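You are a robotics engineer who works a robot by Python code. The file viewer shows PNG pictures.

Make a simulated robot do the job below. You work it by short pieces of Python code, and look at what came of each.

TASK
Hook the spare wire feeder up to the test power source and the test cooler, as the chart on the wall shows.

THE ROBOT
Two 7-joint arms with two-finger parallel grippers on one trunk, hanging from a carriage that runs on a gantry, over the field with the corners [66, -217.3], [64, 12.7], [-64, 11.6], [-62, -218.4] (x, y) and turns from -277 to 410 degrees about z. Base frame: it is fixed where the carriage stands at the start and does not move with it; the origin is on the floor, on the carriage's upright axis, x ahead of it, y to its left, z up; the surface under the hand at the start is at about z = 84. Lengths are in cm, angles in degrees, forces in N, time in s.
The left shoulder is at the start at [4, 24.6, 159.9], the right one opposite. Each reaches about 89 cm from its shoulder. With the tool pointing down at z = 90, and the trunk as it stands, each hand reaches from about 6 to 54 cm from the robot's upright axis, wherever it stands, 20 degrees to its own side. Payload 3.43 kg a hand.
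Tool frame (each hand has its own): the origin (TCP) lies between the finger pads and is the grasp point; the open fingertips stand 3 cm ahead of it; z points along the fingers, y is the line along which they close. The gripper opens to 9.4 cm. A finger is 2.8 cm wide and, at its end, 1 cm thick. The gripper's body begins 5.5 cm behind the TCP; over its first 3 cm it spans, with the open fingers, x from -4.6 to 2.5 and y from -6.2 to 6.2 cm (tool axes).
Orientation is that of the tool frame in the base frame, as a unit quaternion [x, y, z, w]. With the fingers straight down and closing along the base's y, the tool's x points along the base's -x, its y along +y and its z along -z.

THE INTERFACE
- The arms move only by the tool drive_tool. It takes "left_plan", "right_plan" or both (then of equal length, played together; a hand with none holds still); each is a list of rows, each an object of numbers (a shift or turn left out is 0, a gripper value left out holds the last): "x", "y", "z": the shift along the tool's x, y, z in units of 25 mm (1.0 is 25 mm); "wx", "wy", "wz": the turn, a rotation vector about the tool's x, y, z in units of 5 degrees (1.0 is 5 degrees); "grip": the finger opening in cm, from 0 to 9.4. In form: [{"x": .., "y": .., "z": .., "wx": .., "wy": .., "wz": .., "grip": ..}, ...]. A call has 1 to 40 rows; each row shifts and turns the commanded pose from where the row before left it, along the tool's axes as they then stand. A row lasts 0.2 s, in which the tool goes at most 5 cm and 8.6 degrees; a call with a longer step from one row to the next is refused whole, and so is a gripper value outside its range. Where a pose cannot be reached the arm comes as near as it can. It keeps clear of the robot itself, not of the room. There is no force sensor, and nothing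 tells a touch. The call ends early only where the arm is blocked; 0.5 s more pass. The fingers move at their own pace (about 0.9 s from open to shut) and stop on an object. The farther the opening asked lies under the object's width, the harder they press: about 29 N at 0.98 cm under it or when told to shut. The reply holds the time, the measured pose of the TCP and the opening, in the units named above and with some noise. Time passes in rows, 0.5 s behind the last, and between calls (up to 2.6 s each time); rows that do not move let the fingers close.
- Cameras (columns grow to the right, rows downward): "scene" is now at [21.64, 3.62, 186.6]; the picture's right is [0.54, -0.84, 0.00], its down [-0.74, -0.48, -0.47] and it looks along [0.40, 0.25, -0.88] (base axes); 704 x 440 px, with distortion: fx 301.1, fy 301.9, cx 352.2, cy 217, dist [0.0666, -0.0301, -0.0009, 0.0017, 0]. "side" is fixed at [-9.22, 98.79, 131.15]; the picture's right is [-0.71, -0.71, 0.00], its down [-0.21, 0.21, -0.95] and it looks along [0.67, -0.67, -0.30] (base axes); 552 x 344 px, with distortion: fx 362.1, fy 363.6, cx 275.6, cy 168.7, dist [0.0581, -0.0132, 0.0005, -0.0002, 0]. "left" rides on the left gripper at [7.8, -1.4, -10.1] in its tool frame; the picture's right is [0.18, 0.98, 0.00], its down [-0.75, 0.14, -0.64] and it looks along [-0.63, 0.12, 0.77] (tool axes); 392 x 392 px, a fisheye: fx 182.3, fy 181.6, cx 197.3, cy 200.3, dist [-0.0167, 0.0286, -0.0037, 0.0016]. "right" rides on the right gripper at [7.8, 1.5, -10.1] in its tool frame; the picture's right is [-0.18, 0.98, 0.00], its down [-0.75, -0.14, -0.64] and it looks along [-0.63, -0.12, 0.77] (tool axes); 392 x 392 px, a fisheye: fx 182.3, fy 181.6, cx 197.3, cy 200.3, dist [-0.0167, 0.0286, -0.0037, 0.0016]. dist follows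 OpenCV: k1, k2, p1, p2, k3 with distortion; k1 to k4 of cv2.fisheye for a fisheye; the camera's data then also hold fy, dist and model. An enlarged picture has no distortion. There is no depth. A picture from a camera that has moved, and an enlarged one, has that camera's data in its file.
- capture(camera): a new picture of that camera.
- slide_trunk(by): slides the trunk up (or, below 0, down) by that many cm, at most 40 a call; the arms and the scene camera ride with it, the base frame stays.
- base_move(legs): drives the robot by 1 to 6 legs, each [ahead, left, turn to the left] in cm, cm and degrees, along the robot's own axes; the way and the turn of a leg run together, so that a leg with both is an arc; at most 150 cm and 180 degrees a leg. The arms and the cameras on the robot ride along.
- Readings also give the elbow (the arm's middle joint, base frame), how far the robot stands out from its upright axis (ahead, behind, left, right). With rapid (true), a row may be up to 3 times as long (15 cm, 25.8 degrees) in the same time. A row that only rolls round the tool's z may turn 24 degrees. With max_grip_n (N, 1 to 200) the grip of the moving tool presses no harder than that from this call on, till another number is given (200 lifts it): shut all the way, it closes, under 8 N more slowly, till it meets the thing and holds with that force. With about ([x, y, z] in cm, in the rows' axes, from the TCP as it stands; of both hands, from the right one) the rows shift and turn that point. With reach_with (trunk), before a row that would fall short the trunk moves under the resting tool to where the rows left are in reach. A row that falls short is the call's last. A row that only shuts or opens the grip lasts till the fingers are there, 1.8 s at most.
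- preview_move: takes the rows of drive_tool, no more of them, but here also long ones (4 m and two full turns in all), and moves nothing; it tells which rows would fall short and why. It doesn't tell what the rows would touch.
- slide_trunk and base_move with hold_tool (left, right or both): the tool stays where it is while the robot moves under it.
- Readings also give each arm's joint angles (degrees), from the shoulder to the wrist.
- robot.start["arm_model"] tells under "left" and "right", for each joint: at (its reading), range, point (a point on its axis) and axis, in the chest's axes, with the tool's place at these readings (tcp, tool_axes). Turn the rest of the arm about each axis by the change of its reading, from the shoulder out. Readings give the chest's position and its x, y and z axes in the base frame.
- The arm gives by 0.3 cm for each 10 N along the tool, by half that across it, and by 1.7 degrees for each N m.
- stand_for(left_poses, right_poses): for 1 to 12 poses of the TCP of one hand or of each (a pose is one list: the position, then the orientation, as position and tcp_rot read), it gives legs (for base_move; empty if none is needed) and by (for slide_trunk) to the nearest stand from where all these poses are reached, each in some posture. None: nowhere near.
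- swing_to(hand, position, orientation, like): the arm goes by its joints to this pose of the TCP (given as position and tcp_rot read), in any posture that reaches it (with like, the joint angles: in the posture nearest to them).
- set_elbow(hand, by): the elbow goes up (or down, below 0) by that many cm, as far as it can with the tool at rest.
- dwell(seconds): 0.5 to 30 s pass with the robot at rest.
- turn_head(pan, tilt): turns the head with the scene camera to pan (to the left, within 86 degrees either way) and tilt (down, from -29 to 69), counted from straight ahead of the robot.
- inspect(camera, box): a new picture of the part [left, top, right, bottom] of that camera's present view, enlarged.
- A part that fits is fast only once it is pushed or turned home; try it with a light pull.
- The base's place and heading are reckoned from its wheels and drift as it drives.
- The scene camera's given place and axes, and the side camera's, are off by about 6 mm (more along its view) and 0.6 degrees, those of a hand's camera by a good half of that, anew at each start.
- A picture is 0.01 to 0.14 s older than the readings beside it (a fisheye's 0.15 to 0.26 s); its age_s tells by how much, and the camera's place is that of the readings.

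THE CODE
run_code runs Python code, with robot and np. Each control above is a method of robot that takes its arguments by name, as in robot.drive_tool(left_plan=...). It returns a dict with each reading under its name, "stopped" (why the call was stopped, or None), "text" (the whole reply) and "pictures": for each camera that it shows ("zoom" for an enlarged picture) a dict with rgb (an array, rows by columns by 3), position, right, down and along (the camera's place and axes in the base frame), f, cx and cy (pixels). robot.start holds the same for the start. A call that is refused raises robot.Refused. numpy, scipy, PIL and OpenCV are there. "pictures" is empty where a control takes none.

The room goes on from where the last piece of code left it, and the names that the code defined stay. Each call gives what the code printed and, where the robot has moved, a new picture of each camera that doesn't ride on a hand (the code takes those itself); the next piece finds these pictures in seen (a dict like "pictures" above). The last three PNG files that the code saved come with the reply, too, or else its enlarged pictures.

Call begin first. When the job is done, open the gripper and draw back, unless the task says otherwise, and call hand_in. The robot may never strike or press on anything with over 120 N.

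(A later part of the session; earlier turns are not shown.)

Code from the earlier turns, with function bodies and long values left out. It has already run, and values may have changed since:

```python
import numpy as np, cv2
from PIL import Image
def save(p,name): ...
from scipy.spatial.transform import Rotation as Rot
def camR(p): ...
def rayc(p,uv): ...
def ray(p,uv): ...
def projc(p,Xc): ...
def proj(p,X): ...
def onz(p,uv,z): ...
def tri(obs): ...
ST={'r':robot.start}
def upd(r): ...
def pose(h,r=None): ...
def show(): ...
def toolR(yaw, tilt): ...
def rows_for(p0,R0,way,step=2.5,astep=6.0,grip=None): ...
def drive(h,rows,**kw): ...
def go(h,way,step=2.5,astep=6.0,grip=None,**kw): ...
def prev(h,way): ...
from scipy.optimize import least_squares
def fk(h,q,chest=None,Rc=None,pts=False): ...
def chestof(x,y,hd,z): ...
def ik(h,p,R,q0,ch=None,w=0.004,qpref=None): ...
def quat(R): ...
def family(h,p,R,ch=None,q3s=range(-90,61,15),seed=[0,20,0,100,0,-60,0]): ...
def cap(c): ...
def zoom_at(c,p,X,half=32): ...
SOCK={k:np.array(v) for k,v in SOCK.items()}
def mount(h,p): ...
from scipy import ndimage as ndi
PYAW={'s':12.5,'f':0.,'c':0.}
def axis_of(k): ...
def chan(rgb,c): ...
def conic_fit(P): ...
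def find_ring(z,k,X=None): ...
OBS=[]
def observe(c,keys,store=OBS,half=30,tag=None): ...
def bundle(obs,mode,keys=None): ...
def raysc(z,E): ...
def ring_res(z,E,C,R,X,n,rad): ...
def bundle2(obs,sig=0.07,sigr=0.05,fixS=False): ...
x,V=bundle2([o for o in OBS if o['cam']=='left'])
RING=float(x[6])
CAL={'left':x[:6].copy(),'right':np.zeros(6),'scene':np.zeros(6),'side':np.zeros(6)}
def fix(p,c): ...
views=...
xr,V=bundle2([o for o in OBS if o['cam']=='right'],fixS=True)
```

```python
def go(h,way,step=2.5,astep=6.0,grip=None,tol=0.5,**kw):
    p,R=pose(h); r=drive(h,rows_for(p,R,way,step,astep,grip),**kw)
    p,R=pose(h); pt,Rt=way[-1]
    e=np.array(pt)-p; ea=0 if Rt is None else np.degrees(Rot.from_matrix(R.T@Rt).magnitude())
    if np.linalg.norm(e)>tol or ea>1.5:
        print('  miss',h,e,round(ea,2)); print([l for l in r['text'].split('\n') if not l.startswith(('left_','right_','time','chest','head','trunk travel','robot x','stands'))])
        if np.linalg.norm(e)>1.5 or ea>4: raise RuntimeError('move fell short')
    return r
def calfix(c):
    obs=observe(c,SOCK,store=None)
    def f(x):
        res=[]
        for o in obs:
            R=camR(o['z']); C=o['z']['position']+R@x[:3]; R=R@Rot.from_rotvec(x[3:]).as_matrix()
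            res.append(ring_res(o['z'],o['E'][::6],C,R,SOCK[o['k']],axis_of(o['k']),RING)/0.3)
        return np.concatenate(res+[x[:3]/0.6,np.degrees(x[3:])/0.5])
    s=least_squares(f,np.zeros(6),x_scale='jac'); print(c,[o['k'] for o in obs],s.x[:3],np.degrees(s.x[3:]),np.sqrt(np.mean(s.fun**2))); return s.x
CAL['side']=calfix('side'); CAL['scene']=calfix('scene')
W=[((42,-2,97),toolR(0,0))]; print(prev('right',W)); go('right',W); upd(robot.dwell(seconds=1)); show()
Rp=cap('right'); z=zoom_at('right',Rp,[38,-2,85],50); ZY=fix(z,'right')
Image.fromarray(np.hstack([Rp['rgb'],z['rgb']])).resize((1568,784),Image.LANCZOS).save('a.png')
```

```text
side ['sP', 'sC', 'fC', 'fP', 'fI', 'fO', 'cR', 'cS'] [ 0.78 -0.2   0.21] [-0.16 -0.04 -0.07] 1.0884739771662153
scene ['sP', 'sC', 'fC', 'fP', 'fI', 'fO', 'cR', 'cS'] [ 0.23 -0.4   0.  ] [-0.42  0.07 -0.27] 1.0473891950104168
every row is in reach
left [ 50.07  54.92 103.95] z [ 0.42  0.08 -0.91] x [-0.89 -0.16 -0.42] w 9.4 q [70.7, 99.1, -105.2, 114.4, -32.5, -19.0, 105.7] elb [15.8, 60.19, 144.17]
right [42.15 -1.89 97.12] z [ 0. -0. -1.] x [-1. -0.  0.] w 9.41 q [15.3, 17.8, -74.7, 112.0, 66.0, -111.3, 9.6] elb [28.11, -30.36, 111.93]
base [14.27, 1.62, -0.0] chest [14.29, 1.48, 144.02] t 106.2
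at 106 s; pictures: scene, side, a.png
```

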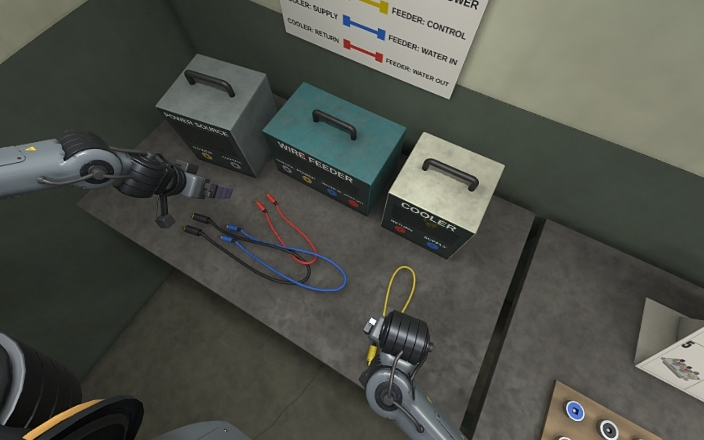

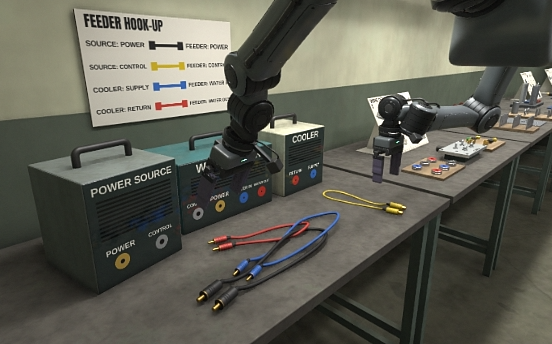

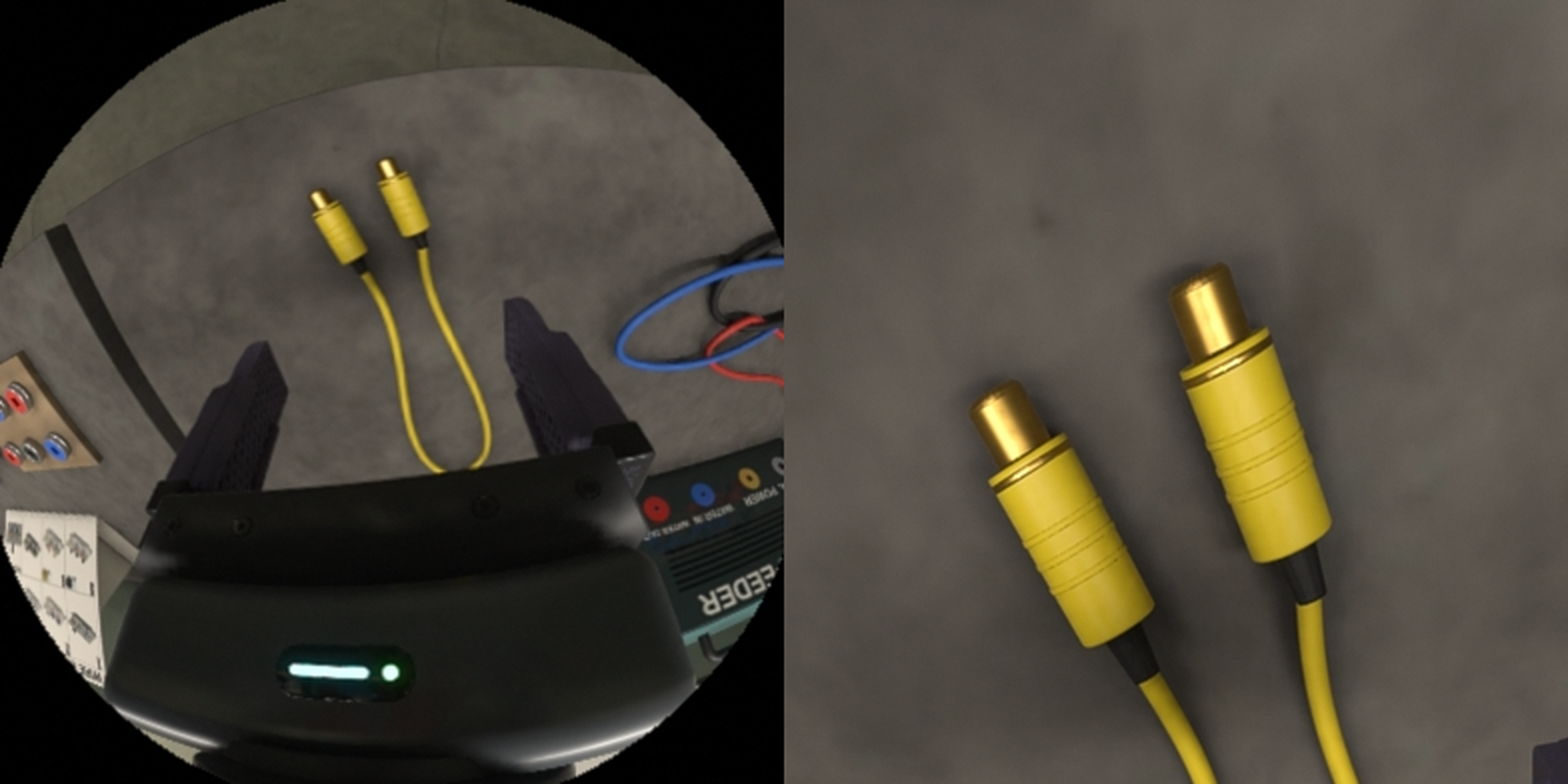

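```python
def P2(u,v,z=85.0,Zz=None,off=784,sc=2): return onz(Zz or ZY,((u-off+0.5)/sc-0.5,(v+0.5)/sc-0.5),z)
for nm,pp in dict(Y1=[(1180,372),(1268,326),(1252,562),(1332,522),(1168,287),(1226,263)],Y2=[(988,482),(1065,433),(1085,648),(1155,603),(967,405),(1018,378)]).items():
    Q=np.array([P2(*a) for a in pp]); f=Q[:2].mean(0); b=Q[2:4].mean(0); t=Q[4:].mean(0)
    print(nm,'front',f,'back',b,'dia',np.linalg.norm(Q[0]-Q[1]),np.linalg.norm(Q[2]-Q[3]),'len',np.linalg.norm(f-b),'pin',np.linalg.norm(t-f),np.linalg.norm(Q[4]-Q[5]),'hd',np.degrees(np.arctan2(*(f-b)[[1,0]])))
W=[((38.3,-2.4,87.3),toolR(14,0)),((39,-3,92),toolR(14,0)),((42,-13,92),toolR(60,0)),((50,-18,92),toolR(110,0)),((59,-17,92),toolR(165,0)),((61,-16,87.5),toolR(180,0))]
print(prev('right',W))
W2=[((38.3,-2.4,87.3),toolR(14,0)),((39,-3,92),toolR(14,0)),((42,-13,92),toolR(60,0)),((50,-18,92),toolR(110,0)),((59,-17,92),toolR(160,0)),((61,-16,87.5),toolR(165,0))]
print(prev('right',W2))
```

```text
Y1 front [36.19 -0.77 85.  ] back [39.68  0.02 85.  ] dia 1.7895161992436537 1.8075186794748475 len 3.5799494727265713 pin 1.186649716034415 1.1014545641452427 hd -167.1145201351346
Y2 front [37.22 -4.95 85.  ] back [40.67 -3.93 85.  ] dia 1.8468101713384686 1.8699498288318692 len 3.594804621378619 pin 1.2050252682930025 1.128432126617849 hd -163.48880539654164
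every row is in reach
every row is in reach
at 106 s; pictures: scene, side
```

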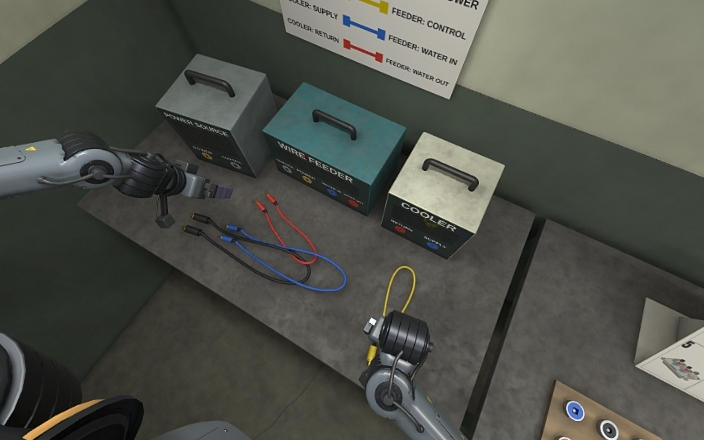

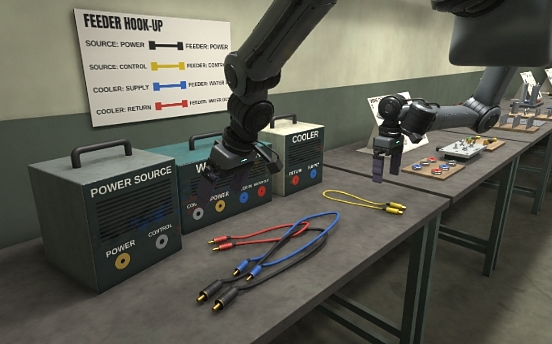

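```python
Rg=toolR(14.7,0)
go('right',[((38.44,-2.41,91),Rg)],grip=8.6)
go('right',[((38.44,-2.41,87.25),Rg)],step=1.0); print(pose('right')[0])
A=cap('right')
rows=[dict(grip=float(g)) for g in np.linspace(7,3.9,7)]+[dict(grip=0.0)]
r=upd(robot.drive_tool(right_plan=rows,max_grip_n=14)); upd(robot.dwell(seconds=0.5)); show()
B=cap('right'); z=zoom_at('right',B,[38.44,-2.41,85],45)
Image.fromarray(np.hstack([A['rgb'],B['rgb'],z['rgb']])).resize((1568,523),Image.LANCZOS).save('a.png')
```

```text
[38.44 -2.46 87.22]
left [ 50.07  54.92 103.95] z [ 0.42  0.08 -0.91] x [-0.89 -0.16 -0.42] w 9.4 q [70.7, 99.1, -105.2, 114.4, -32.5, -19.0, 105.7] elb [16.03, 60.2, 144.12]
right [38.44 -2.48 87.22] z [ 0. -0. -1.] x [-0.97 -0.25 -0.  ] w 3.48 q [-7.3, 8.6, -57.2, 100.2, 63.0, -88.2, -20.1] elb [15.72, -25.47, 110.04]
base [14.27, 1.62, -0.0] chest [14.29, 1.48, 144.02] t 117.5
at 118 s; pictures: scene, side, a.png
```

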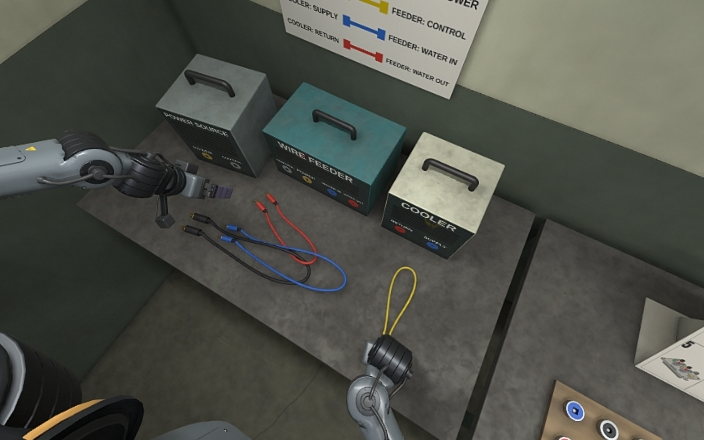

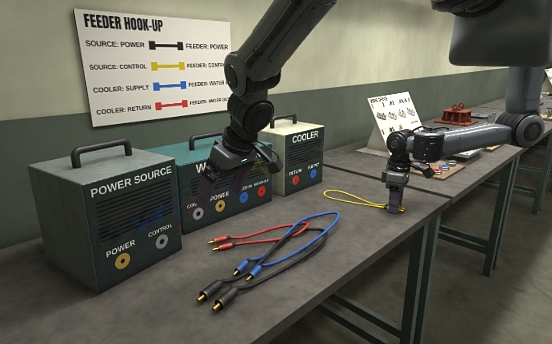

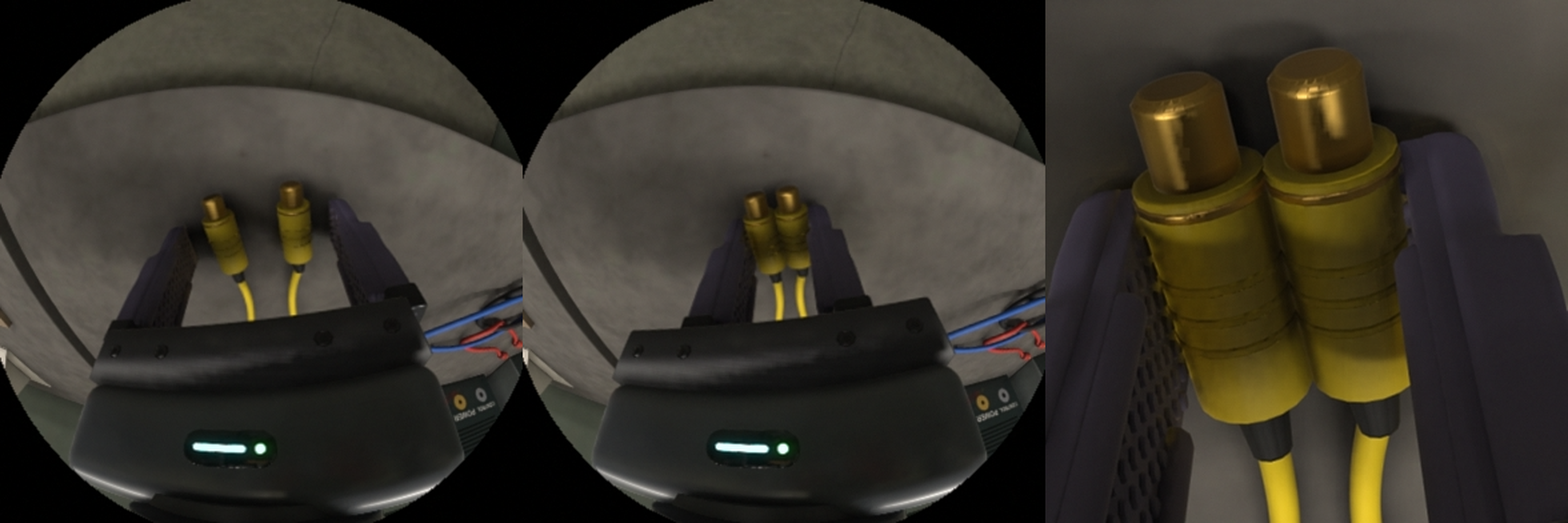

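```python
go('right',[((39,-3,92),toolR(14.7,0)),((42,-12,93),toolR(60,0)),((49,-17,93),toolR(105,0))],step=1.5,astep=5); show()
B=cap('right'); Image.fromarray(B['rgb']).save('a.png')
```

```text
left [ 50.05  54.92 103.94] z [ 0.42  0.08 -0.91] x [-0.89 -0.16 -0.42] w 9.4 q [70.7, 99.1, -105.2, 114.4, -32.5, -19.0, 105.7] elb [15.85, 60.1, 143.72]
right [ 48.95 -17.01  92.9 ] z [-0.  0. -1.] x [ 0.26 -0.97 -0.  ] w 3.48 q [-9.2, 9.7, -23.6, 109.6, 36.4, -99.0, -116.2] elb [15.69, -27.72, 110.26]
base [14.27, 1.62, -0.0] chest [14.27, 1.48, 144.02] t 124.8
at 125 s; pictures: scene, side, a.png
```

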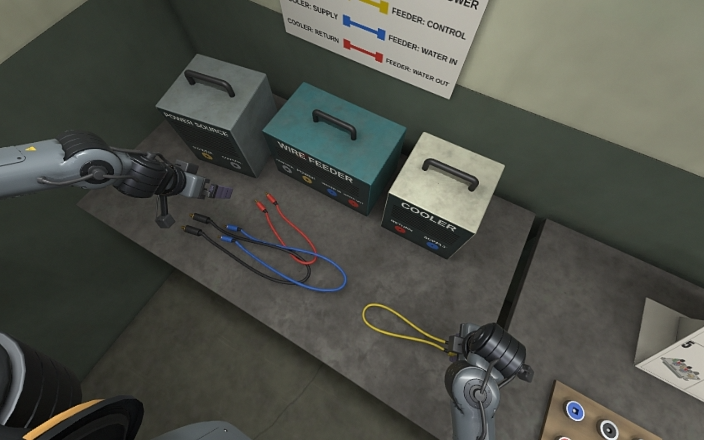

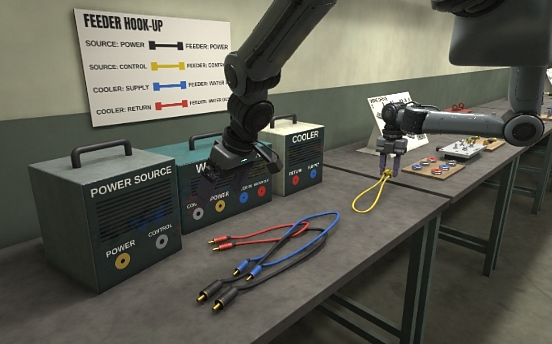

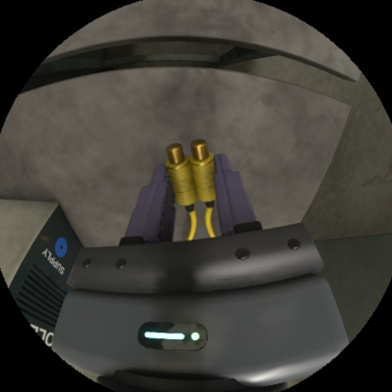

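```python
W=[((56,-18,93),toolR(145,0)),((62,-17.5,92),toolR(176,0)),((62,-17.5,88.5),toolR(176,0))]
print(prev('right',W))
go('right',W,step=1.5,astep=5); go('right',[((62,-17.5,87.3),toolR(176,0))],step=0.6); show()
r=upd(robot.drive_tool(right_plan=[dict(grip=float(g)) for g in (3.8,4.2,4.8,5.4,6,6.6,7.2)]))
go('right',[((62,-17.5,98),toolR(176,0))],step=1.5)
B=cap('right'); Image.fromarray(B['rgb']).save('a.png')
```

```text
every row is in reach
left [ 50.07  54.92 103.95] z [ 0.42  0.08 -0.91] x [-0.89 -0.16 -0.42] w 9.4 q [70.6, 99.0, -105.3, 114.4, -32.4, -19.0, 105.6] elb [15.89, 60.1, 143.99]
right [ 62.04 -17.37  87.38] z [-0.  0. -1.] x [ 1.   -0.07 -0.  ] w 3.48 q [9.0, -0.4, -5.7, 78.5, -12.3, -87.5, -158.1] elb [26.62, -22.31, 111.0]
base [14.27, 1.62, -0.0] chest [14.29, 1.48, 144.09] t 132.2
at 136 s; pictures: scene, side, a.png
```

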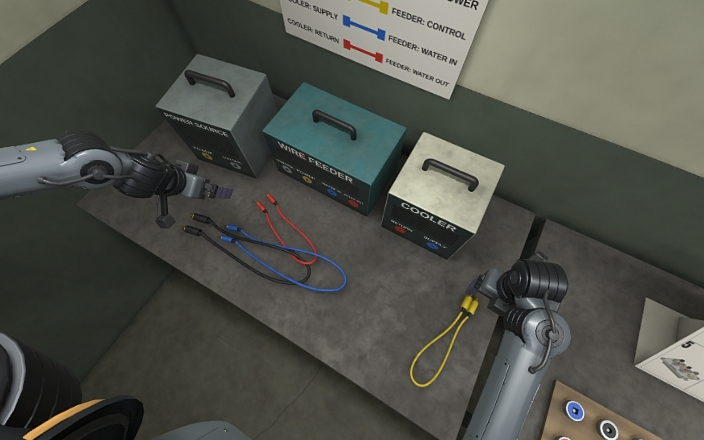

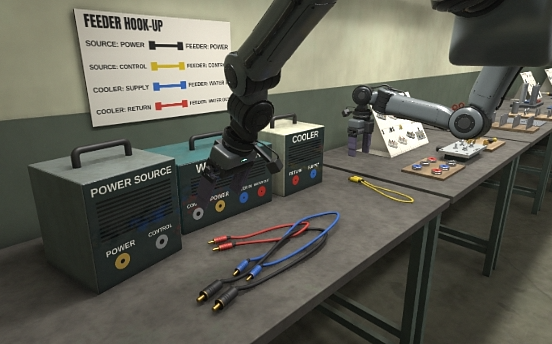

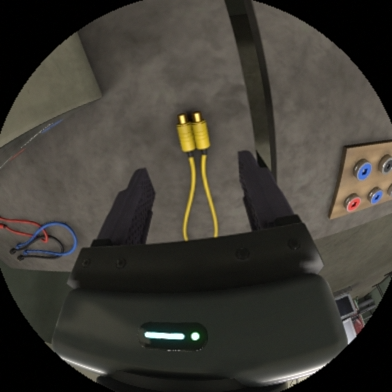

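```python
W=[((60,-17.5,103),toolR(150,0)),((60,-18,103),toolR(80,25))]
print(prev('right',W)); go('right',W,grip=9.4)
W=[((47,52,103),toolR(45,25)),((47,53,96),toolR(82,25))]
print(prev('left',W))
for m,q in family('left',np.array([47,53,87.5]),toolR(82,25)): print(round(m),np.round(q),fk('left',q,pts=True)[2][3])
```

```text
every row is in reach
left hand would fall short: row 4 (row 4: joint 5, 7 at its end (1 is at the shoulder); short by 0.4 cm and 3.0 degrees; another posture of the arm reaches the last pose; with reach_with the robot looks for a place from which the rows are in reach)
37 [-16.  41.   0.  93. -42. -69. 135.] [ 14.27  48.14 118.52]
30 [-11.   7.  15.  93.  42. -69.  28.] [ 14.73  31.11 110.66]
16 [ -1.  -7.  30.  91.  53. -59.  -2.] [ 20.49  23.61 110.25]
7 [  9. -16.  45.  91.  53. -50. -18.] [ 25.61  19.02 111.64]
1 [ 19. -22.  60.  92.  50. -42. -30.] [ 30.45  16.17 113.92]
at 140 s; pictures: scene, side
```

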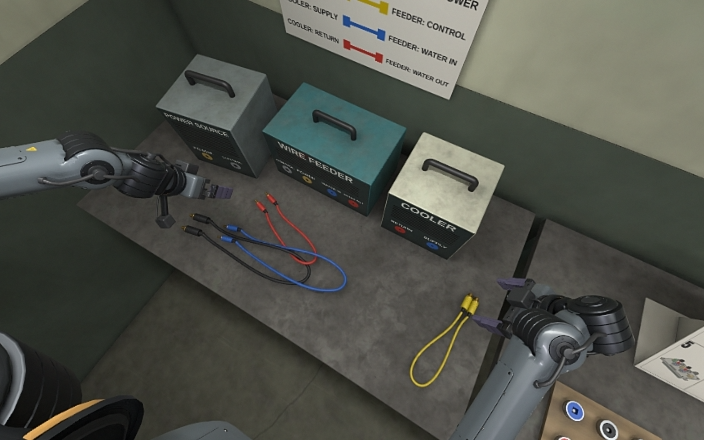

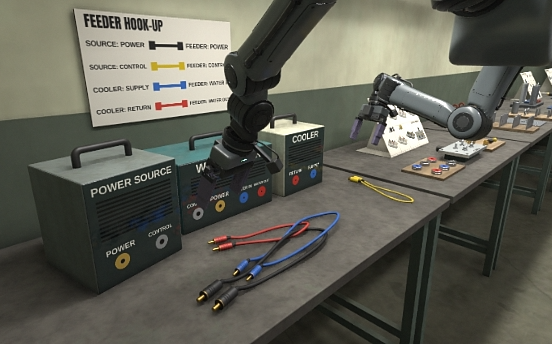

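```python
go('left',[((54,32,97),toolR(30,25))]); show()
r=upd(robot.set_elbow(hand='left',by=-22)); show()
W=[((48,45,97),toolR(65,25)),((47,53,96),toolR(82,25)),((47,53,87.5),toolR(82,25))]
print(prev('left',W))
```

```text
left [53.73 32.01 97.09] z [ 0.37  0.21 -0.91] x [-0.78 -0.45 -0.42] w 9.4 q [64.3, 56.9, -103.7, 115.8, -58.0, -52.3, 170.6] elb [36.8, 52.73, 134.0]
right [ 59.83 -17.99 102.9 ] z [ 0.07  0.42 -0.91] x [-0.16 -0.89 -0.42] w 9.35 q [7.7, -11.0, 5.7, 105.0, 35.3, -113.2, -117.2] elb [25.7, -16.85, 111.44]
base [14.26, 1.62, -0.0] chest [14.28, 1.5, 144.09] t 142.7
left [53.7  31.88 97.01] z [ 0.37  0.21 -0.91] x [-0.79 -0.45 -0.42] w 9.4 q [-10.6, 28.4, -6.0, 116.4, -51.1, -78.6, 98.4] elb [15.84, 42.23, 113.91]
right [ 59.86 -17.99 102.91] z [ 0.07  0.41 -0.91] x [-0.16 -0.89 -0.42] w 9.35 q [7.7, -11.0, 5.7, 105.0, 35.3, -113.2, -117.1] elb [25.47, -17.19, 111.13]
base [14.27, 1.62, -0.0] chest [14.3, 1.5, 144.04] t 145.6
every row is in reach
at 146 s; pictures: scene, side
```

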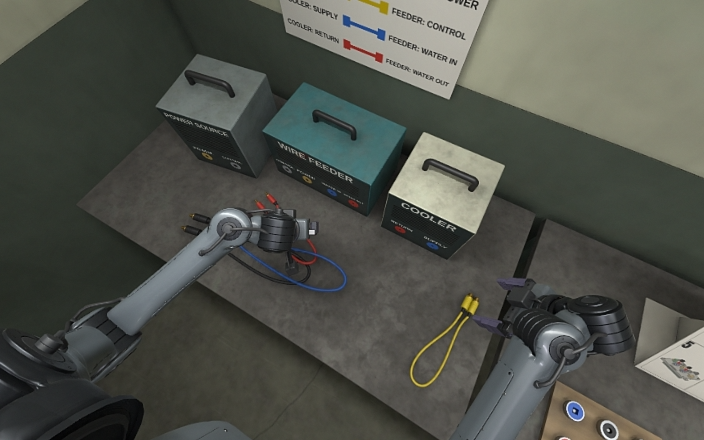

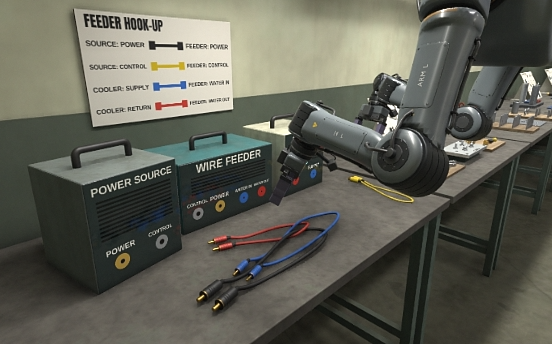

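```python
go('left',[((48,45,97),toolR(65,25)),((47.5,59,95),toolR(82,25))]); upd(robot.dwell(seconds=1)); show()
Lp=cap('left'); Lf=fix(Lp,'left')
zs=[fix(zoom_at('left',Lf,X,hf),'left') for X,hf in (([45,52.5,84.7],50),([42.5,62.5,85],45),([59,49,84.7],40))]
Image.fromarray(np.vstack([np.hstack([Lp['rgb'],zs[0]['rgb']]),np.hstack([zs[1]['rgb'],zs[2]['rgb']])])).resize((1568,1568),Image.LANCZOS).save('a.png')
```

```text
left [47.52 59.25 95.19] z [ 0.06  0.42 -0.91] x [-0.13 -0.9  -0.42] w 9.4 q [-14.7, 22.6, 29.6, 99.5, -38.9, -81.2, 98.2] elb [13.29, 40.72, 113.45]
right [ 59.84 -18.01 102.91] z [ 0.07  0.41 -0.91] x [-0.16 -0.89 -0.42] w 9.35 q [7.7, -11.0, 5.7, 105.0, 35.3, -113.2, -117.1] elb [25.47, -17.19, 111.13]
base [14.27, 1.62, -0.0] chest [14.29, 1.48, 144.04] t 149.6
at 150 s; pictures: scene, side, a.png
```

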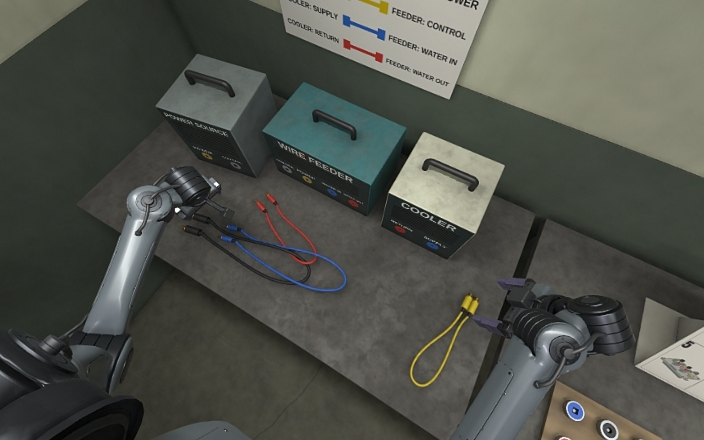

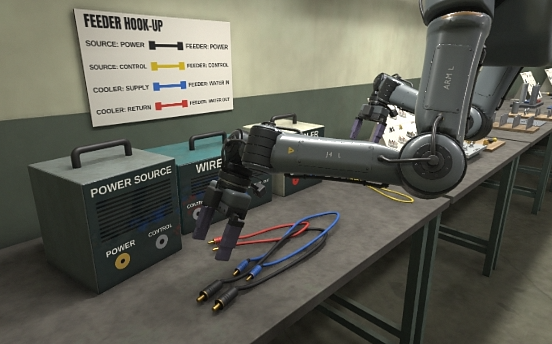

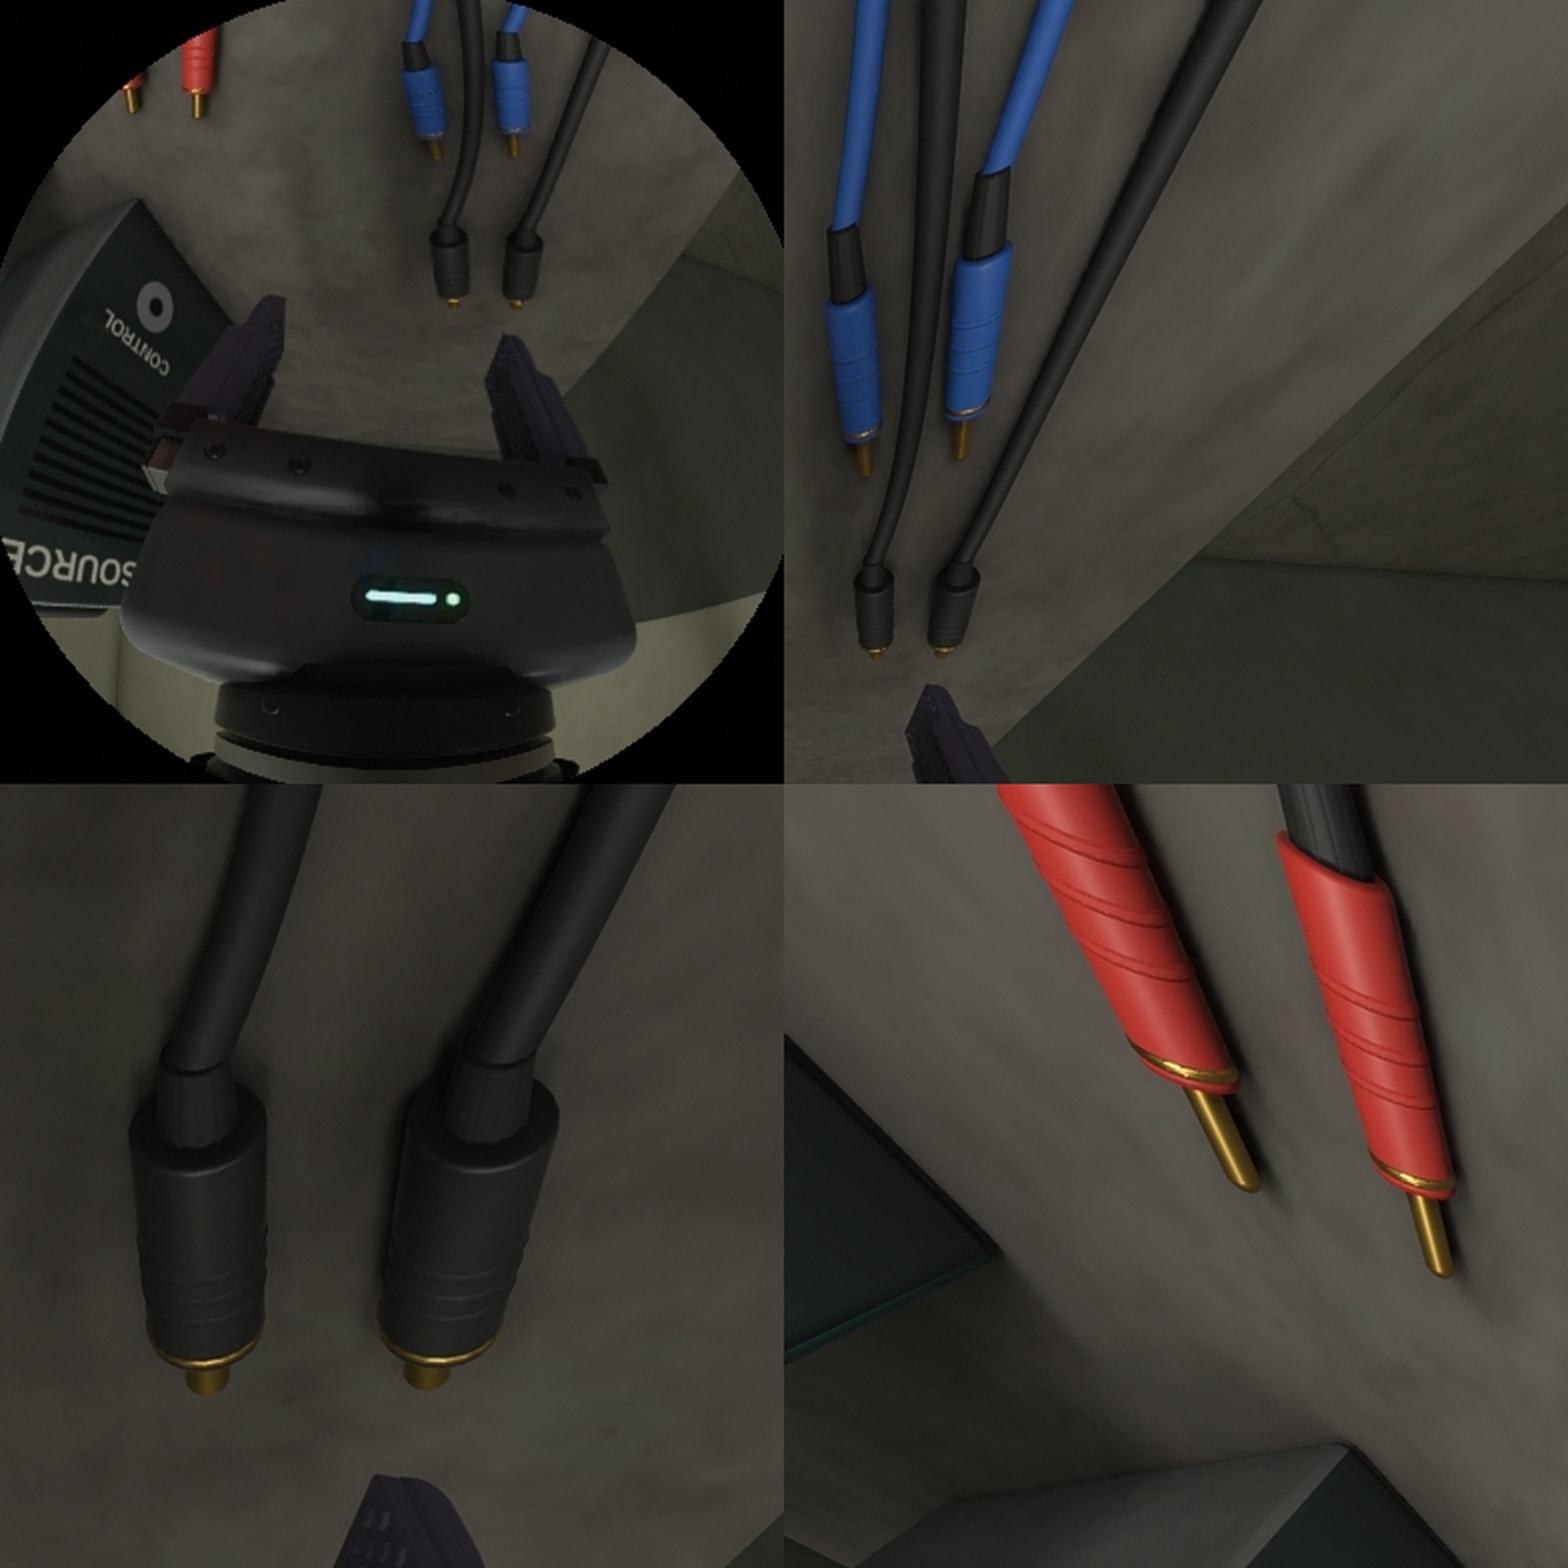

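```python
DIM={'blue':dict(r=0.75,L=3.2,rp=0.26,Lp=1.4),'red':dict(r=0.75,L=3.2,rp=0.26,Lp=1.4),'black':dict(r=1.1,L=4.0,rp=0.4,Lp=1.4),'yellow':dict(r=0.9,L=3.6,rp=0.55,Lp=1.2)}
def adir(yaw,pit): y,p=np.radians([yaw,pit]); return np.array([np.cos(p)*np.cos(y),np.cos(p)*np.sin(y),np.sin(p)])
def pproj(z,X):
    Xc=(np.atleast_2d(X)-z['position'])@camR(z); return np.c_[z['f']*Xc[:,0]/Xc[:,2]+z['cx'],z['f']*Xc[:,1]/Xc[:,2]+z['cy']]
def contour(C,F,a,D,parts='bptfr',ch=0.06):
    # returns 3D outline points and outward surface normals, fixed count
    v=C-F; al=v@a; w=v-al*a; d=np.linalg.norm(w); e1=w/d; e2=np.cross(a,e1); P=[];N=[];K=[]
    def side(r,s0,s1,n,k):
        c=r/d; s=np.sqrt(1-c*c)
        for sg in(1,-1):
            nn=c*e1+sg*s*e2
            for t in np.linspace(s0,s1,n): P.append(F+a*t+r*nn); N.append(nn); K.append(k)
    def cap_(r,s,out,n,k):
        # silhouette arc of an end: far arc if the end face is seen, else near arc
        seen=(al-s)*out>0; rr=r-ch*0.4
        for t in np.linspace(-1.0,1.0,n):
            nn=(-1 if seen else 1)*np.cos(t)*e1+np.sin(t)*e2; X=F+a*(s-out*ch*0.4)+rr*nn; tang=np.cross(a,nn); m=np.cross(tang,X-C); m/=np.linalg.norm(m)
            if m@(a*out+0.3*nn)<0: m=-m
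            P.append(X); N.append(m); K.append(k)
    if 'b' in parts: side(D['r'],-D['L']+0.25,-0.35,16,'b')
    if 'p' in parts: side(D['rp'],0.25,D['Lp']-0.2,8,'p')
    if 't' in parts: cap_(D['rp'],D['Lp'],1,7,'t')
    if 'f' in parts: cap_(D['r'],0,1,14,'f')
    if 'r' in parts: cap_(D['r'],-D['L'],-1,14,'r')
    return np.array(P),np.array(N),np.array(K)
def hidden(C,X,F,a,D,K):
    # self-occlusion by barrel, pin and boot
    t=np.linspace(0.12,4,50); d=(C-X); d/=np.linalg.norm(d,axis=1)[:,None]; Q=X[:,None,:]+d[:,None,:]*t[None,:,None]-F
    s=Q@a; rad=np.linalg.norm(Q-s[...,None]*a,axis=2)
    bar=((s<0)&(s>-D['L'])&(rad<D['r']+0.03)).any(1); pin=((s>0)&(s<D['Lp'])&(rad<D['rp']+0.08)).any(1); boot=((s<-D['L'])&(s>-D['L']-3)&(rad<D['r']*0.72)).any(1)
    return (np.isin(K,['p','t'])&bar)|((K=='f')&pin)|((K=='r')&boot)
def lab(z):
    if 'lab' not in z:
        a=cv2.cvtColor(z['rgb'],cv2.COLOR_RGB2LAB).astype(float); a[...,0]*=0.55
        z['lab']=np.dstack([ndi.gaussian_filter(a[...,i],0.8) for i in range(3)])
    return z['lab']
def edge_search(z,p,n,w,minc=1.2):
    im=lab(z); s=np.arange(-w,w+0.01,0.5); Q=p[:,None,:]+n[:,None,:]*s[None,:,None]; H,W=im.shape[:2]
    V=np.stack([ndi.map_coordinates(im[...,i],[Q[...,1],Q[...,0]],order=1,mode='nearest') for i in range(3)],-1)
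    G=np.linalg.norm(V[:,2:]-V[:,:-2],axis=2); sm=s[1:-1]; i=np.argmax(G*np.exp(-0.5*(sm/(0.8*w))**2),1); off=np.zeros(len(p)); ok=np.zeros(len(p),bool)
    for j in range(len(p)):
        lo,hi=max(i[j]-3,0),min(i[j]+4,len(sm)); g=G[j,lo:hi]**2; off[j]=(g*sm[lo:hi]).sum()/max(g.sum(),1e-9)
        ok[j]=G[j,i[j]]>minc and 0<i[j]<len(sm)-1 and 2<p[j,0]<W-3 and 2<p[j,1]<H-3
    return p+n*off[:,None],ok
def fingers_hide(C,X,hand):
    # hand=(tcp,R,width): are the points X hidden behind that hand's fingers or body?
    t0,R,w=hand; t=np.linspace(0.1,14,140); d=C-X; d/=np.linalg.norm(d,axis=1)[:,None]; Q=(X[:,None,:]+d[:,None,:]*t[None,:,None]-t0)@R
    ay=np.abs(Q[...,1]); th=np.where(Q[...,2]>0.2,1.1,1.7)
    f=(np.abs(Q[...,0])<1.5)&(Q[...,2]<3.1)&(Q[...,2]>-5.6)&(ay>w/2+0.02)&(ay<w/2+th)
    b=(Q[...,0]<2.6)&(Q[...,0]>-4.6)&(ay<6.3)&(Q[...,2]<-5.4)&(Q[...,2]>-14)
    return (f|b).any(1)
def hands_now(): return [(*pose(h),ST['r'][h+'_width']) for h in('left','right')]
def fit_plug(zs,col,F,yaw,pit,ws=(12,8,5,3,2.5),free=(),flat=None,parts='bptfr',hands=None,prior=None,verbose=True):
    D=dict(DIM[col]); x=np.r_[F,yaw,pit,[D[k] for k in free]]; x0=x.copy()
    def un(x):
        DD=dict(D); DD.update(zip(free,x[5:])); return x[:3],adir(x[3],x[4]),DD
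    for w in ws:
        F,a,DD=un(x); M=[]
        for z in zs:
            X,N,K=contour(z['position'],F,a,DD,z.get('parts',parts)); p=pproj(z,X); n=pproj(z,X+0.01*N)-p; n/=np.linalg.norm(n,axis=1)[:,None]
            if True:
                # normal across the outline
                for k in 'bp':
                    m=K==k
                    if m.any():
                        tg=pproj(z,X[m]+0.01*a)-p[m]; tg/=np.linalg.norm(tg,axis=1)[:,None]; nn=np.c_[-tg[:,1],tg[:,0]]; n[m]=nn*np.sign((nn*n[m]).sum(1))[:,None]
            e,ok=edge_search(z,p,n,w); ok&=~hidden(z['position'],X,F,a,DD,K)
            for hd in (hands or []): ok&=~fingers_hide(z['position'],X,hd)
            M.append((e,n,ok,K))
        def f(x):
            F,a,DD=un(x); res=[]
            for z,(e,n,ok,K) in zip(zs,M):
                X,_,_=contour(z['position'],F,a,DD,z.get('parts',parts)); res.append((((pproj(z,X)-e)*n).sum(1))[ok])
            res.append((x[:5]-x0[:5])/np.array(prior if prior is not None else [1,1,1,15,10]))
            return np.concatenate(res)
        def g(x):
            r=f(x); sc=max(w/4,0.6); r=np.sign(r)*sc*np.sqrt(np.log1p((r/sc)**2))
            if flat is not None: r=np.r_[r,(x[2]-flat-un(x)[2]['r'])/0.02,x[4]/0.5]
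            return r
        x=least_squares(g,x,x_scale=np.r_[[0.1]*3,1,1,[0.1]*len(free)]).x
    r=f(x)[:-5]; F,a,DD=un(x)
    if verbose: print(col,'F',F,'yaw %.1f pit %.1f'%(x[3],x[4]),'tip',F+a*DD['Lp'],{k:round(float(DD[k]),3) for k in free},'n',len(r),'inl',int((np.abs(r)<1).sum()),'med %.2f'%np.median(np.abs(r)))
    return dict(F=F,a=a,yaw=x[3],pit=x[4],D=DD,M=M,tip=F+a*DD['Lp'])
def overlay(z,fit=None,i=0,sc=2,pts=None):
    im=cv2.resize(z['rgb'],None,fx=sc,fy=sc,interpolation=cv2.INTER_CUBIC).copy()
    im=(255*(im/255.)**0.75).astype(np.uint8)
    def dot(p,c,r=1): 
        if np.all(np.abs(p)<5000): cv2.circle(im,(int(round((p[0]+.5)*sc-.5)),int(round((p[1]+.5)*sc-.5))),r,c,-1)
    if fit:
        X,N,K=contour(z['position'],fit['F'],fit['a'],fit['D'],z.get('parts','bptfr')); ok=fit['M'][i][2] if i is not None and len(fit['M'][i][2])==len(X) else np.ones(len(X),bool)
        for p,o in zip(pproj(z,X),ok): dot(p,(0,255,0) if o else (255,0,255))
    if pts is not None:
        for p in pproj(z,pts): dot(p,(0,255,255),1)
    return im
def mosaic(ims,name='a.png',cols=2):
    h=max(i.shape[0] for i in ims); w=max(i.shape[1] for i in ims); rows=(len(ims)+cols-1)//cols; M=np.zeros((rows*h,cols*w,3),np.uint8)
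    for j,i in enumerate(ims): M[j//cols*h:j//cols*h+i.shape[0],j%cols*w:j%cols*w+i.shape[1]]=i
    Image.fromarray(M).save(name)
ZB=zs[1]
go('left',[((46.5,55,96),toolR(82,10))]); upd(robot.dwell(seconds=1))
Lf=fix(cap('left'),'left'); z1=fix(zoom_at('left',Lf,[45,53,84.7],42),'left')
Df=fix(cap('side'),'side'); z2=fix(zoom_at('side',Df,[45,53,84.7],29),'side'); z3=fix(zoom_at('side',Df,[42.5,64,85],29),'side')
mosaic([overlay(z1),overlay(z2),overlay(z3)])
```

```text
at 152 s; pictures: scene, side
```

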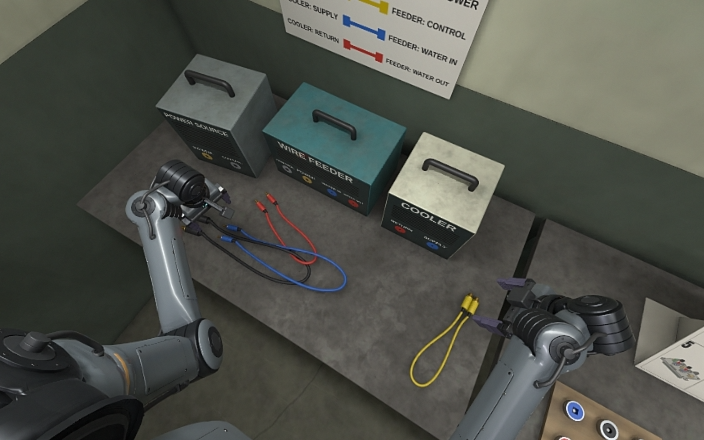

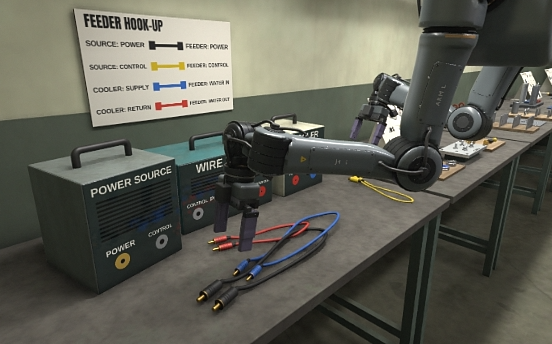

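View /workdir/runs/start0/a.png

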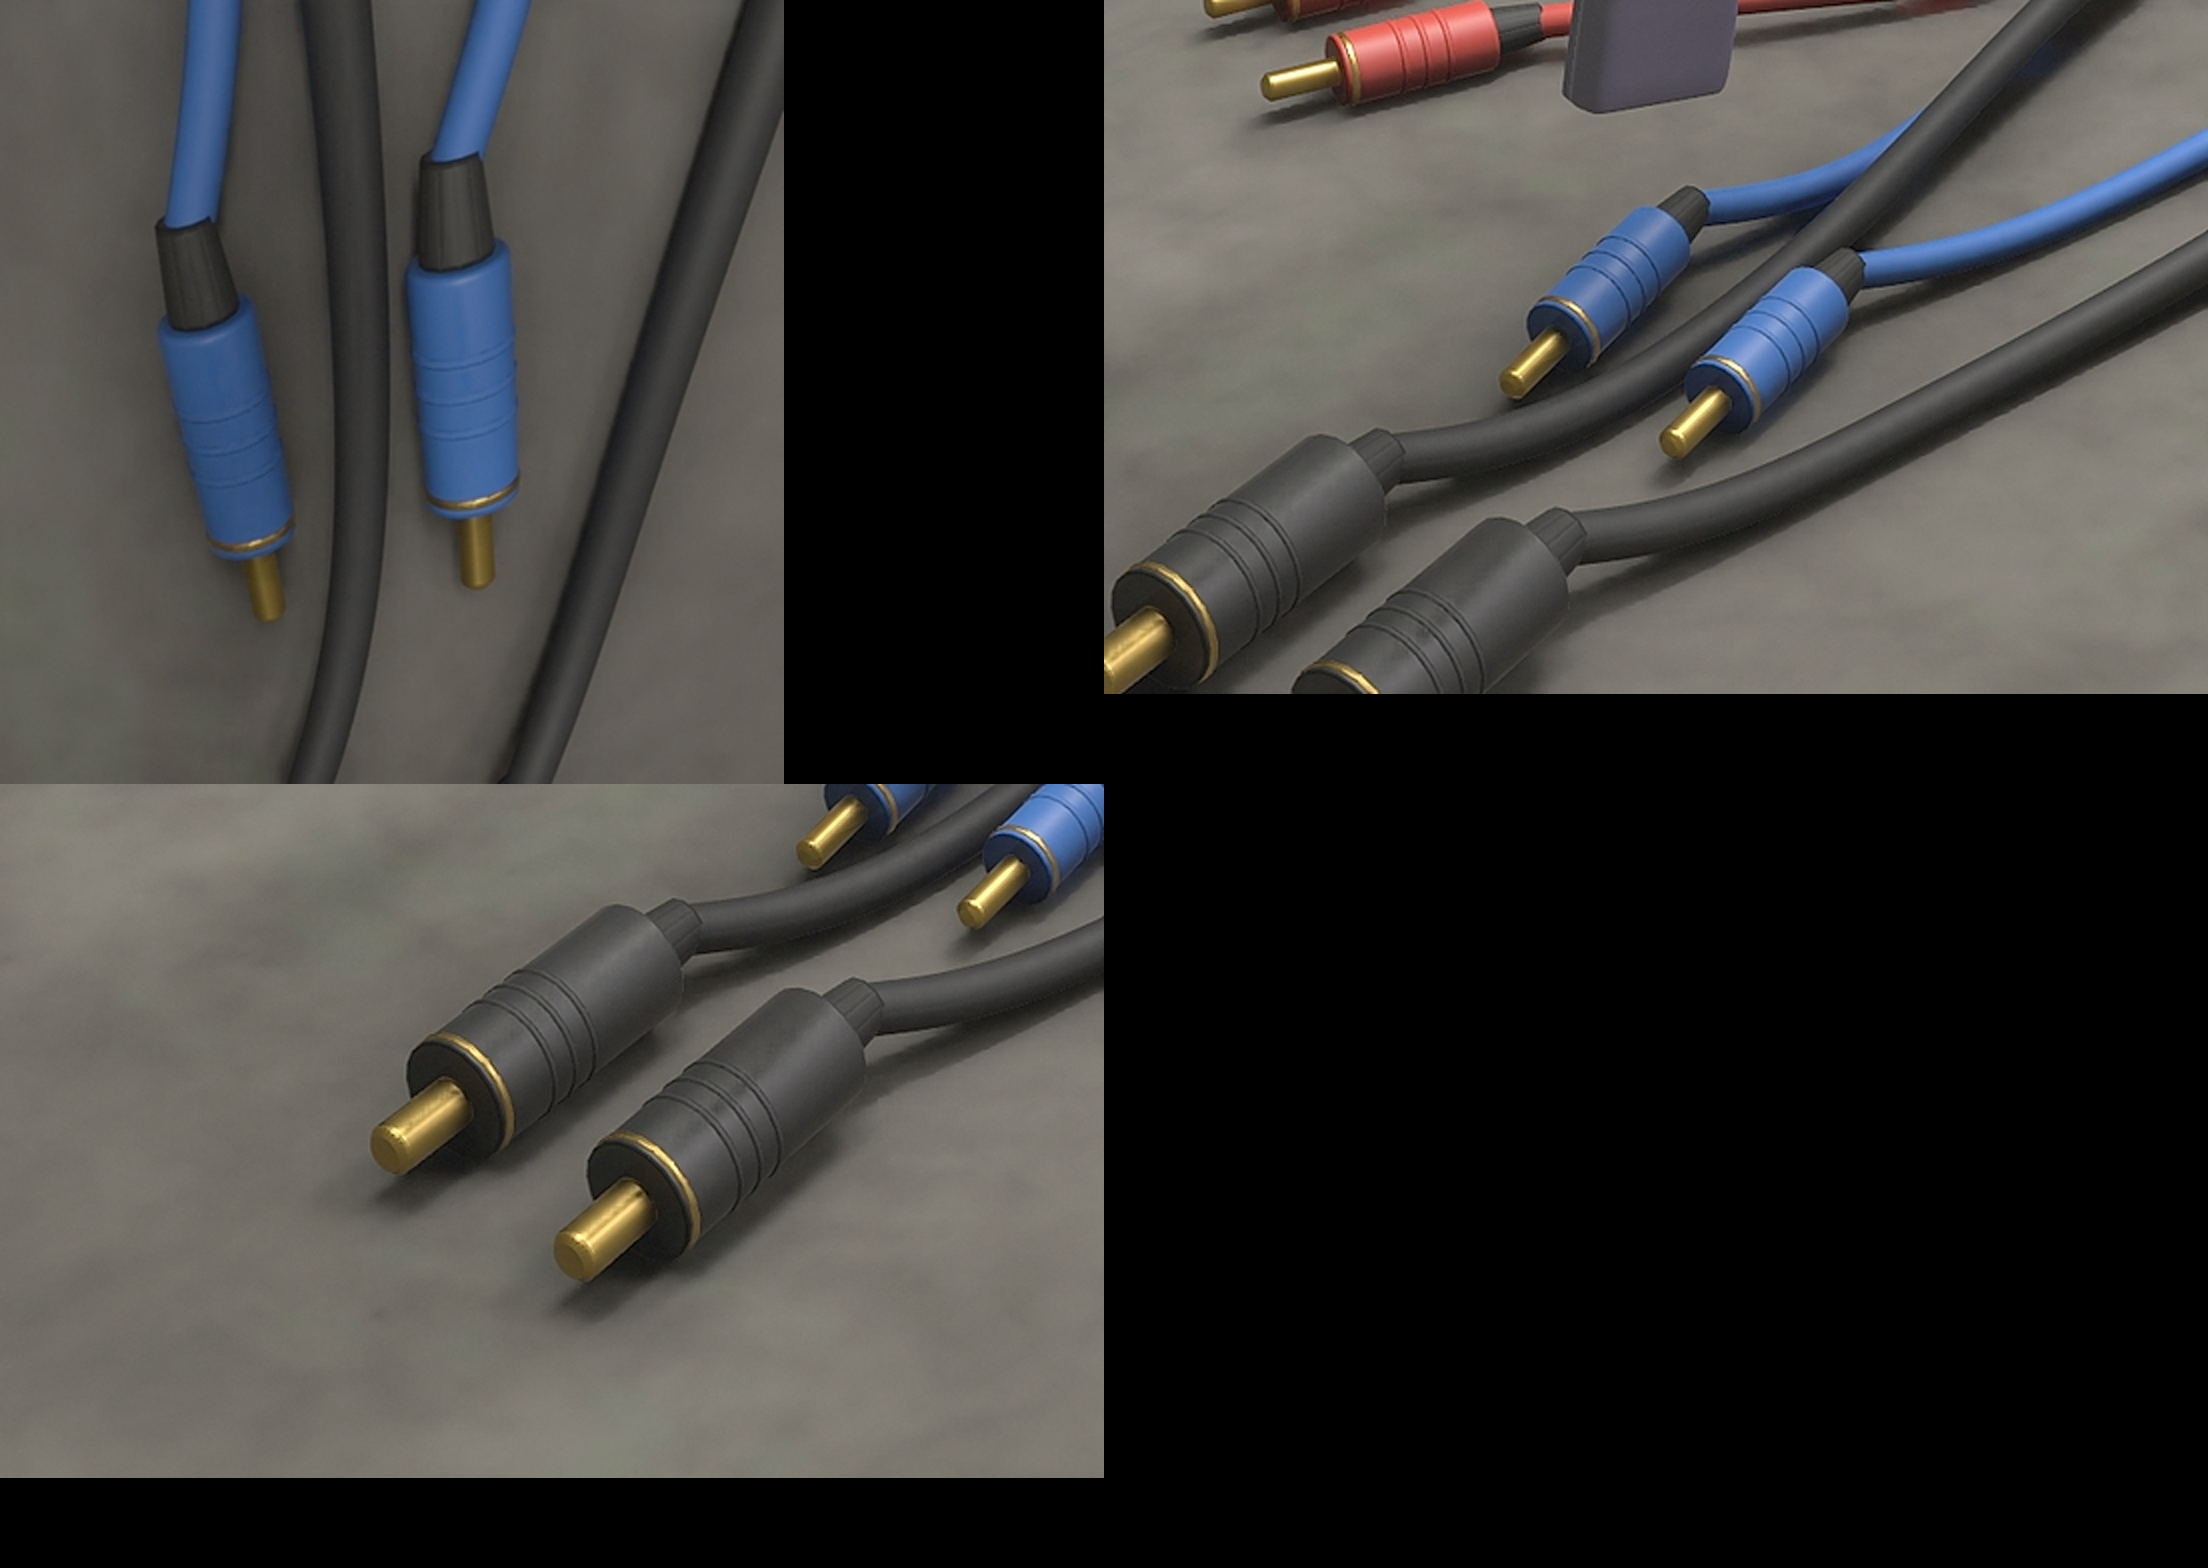

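```python
def px(u,v,ox=0,oy=0,sc=2): return ((u-ox+.5)/sc-.5,(v-oy+.5)/sc-.5)
def init_from(z,fr,bk,zz): 
    F=onz(z,fr,zz); B=onz(z,bk,zz); return F,np.degrees(np.arctan2(*(F-B)[[1,0]])),np.linalg.norm(F-B)
print(tri([(z1,px(268,615)),(z2,px(1513,382,1104))]), tri([(z1,px(478,582)),(z2,px(1672,442,1104))]))
ims=[]
for fr,bk in [((254,537),(204,310)),((473,497),(459,255))]:
    F,yw,Ln=init_from(z1,px(*fr),px(*bk),84.7); print(F,yw,Ln)
    ft=fit_plug([z1],'blue',F,yw,0,free=('r','L','rp','Lp'),flat=84.0,ws=(6,4,3,2.5))
    ft=fit_plug([z1,z2],'blue',ft['F'],ft['yaw'],0,free=('r','L','rp','Lp'),ws=(6,4,3,2.5,2.5))
    ims+=[overlay(z1,ft,0),overlay(z2,ft,1)[:,200:984]]
mosaic(ims)
```

```text
(array([46.33, 55.54, 84.66]), array([0.12, 0.12])) (array([42.72, 54.73, 84.71]), array([0.1, 0.1]))
[46.73 54.26 84.7 ] 105.26940954144078 3.4040646976866915
blue F [46.74 54.12 84.75] yaw 106.6 pit -0.0 tip [46.3  55.59 84.75] {'r': 0.752, 'L': 2.997, 'rp': 0.199, 'Lp': 1.534} n 69 inl 69 med 0.29
blue F [46.73 54.1  84.79] yaw 106.6 pit 0.0 tip [46.29 55.58 84.79] {'r': 0.746, 'L': 3.28, 'rp': 0.172, 'Lp': 1.545} n 133 inl 107 med 0.45
[43.14 53.4  84.7 ] 104.03500548346946 3.4004026380123706
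blue F [43.14 53.25 84.75] yaw 106.1 pit 0.0 tip [42.69 54.79 84.75] {'r': 0.746, 'L': 3.04, 'rp': 0.18, 'Lp': 1.601} n 69 inl 66 med 0.43
blue F [43.14 53.26 84.74] yaw 105.6 pit 0.2 tip [42.71 54.81 84.74] {'r': 0.733, 'L': 3.292, 'rp': 0.149, 'Lp': 1.613} n 129 inl 109 med 0.46
at 152 s; pictures: a.png
```

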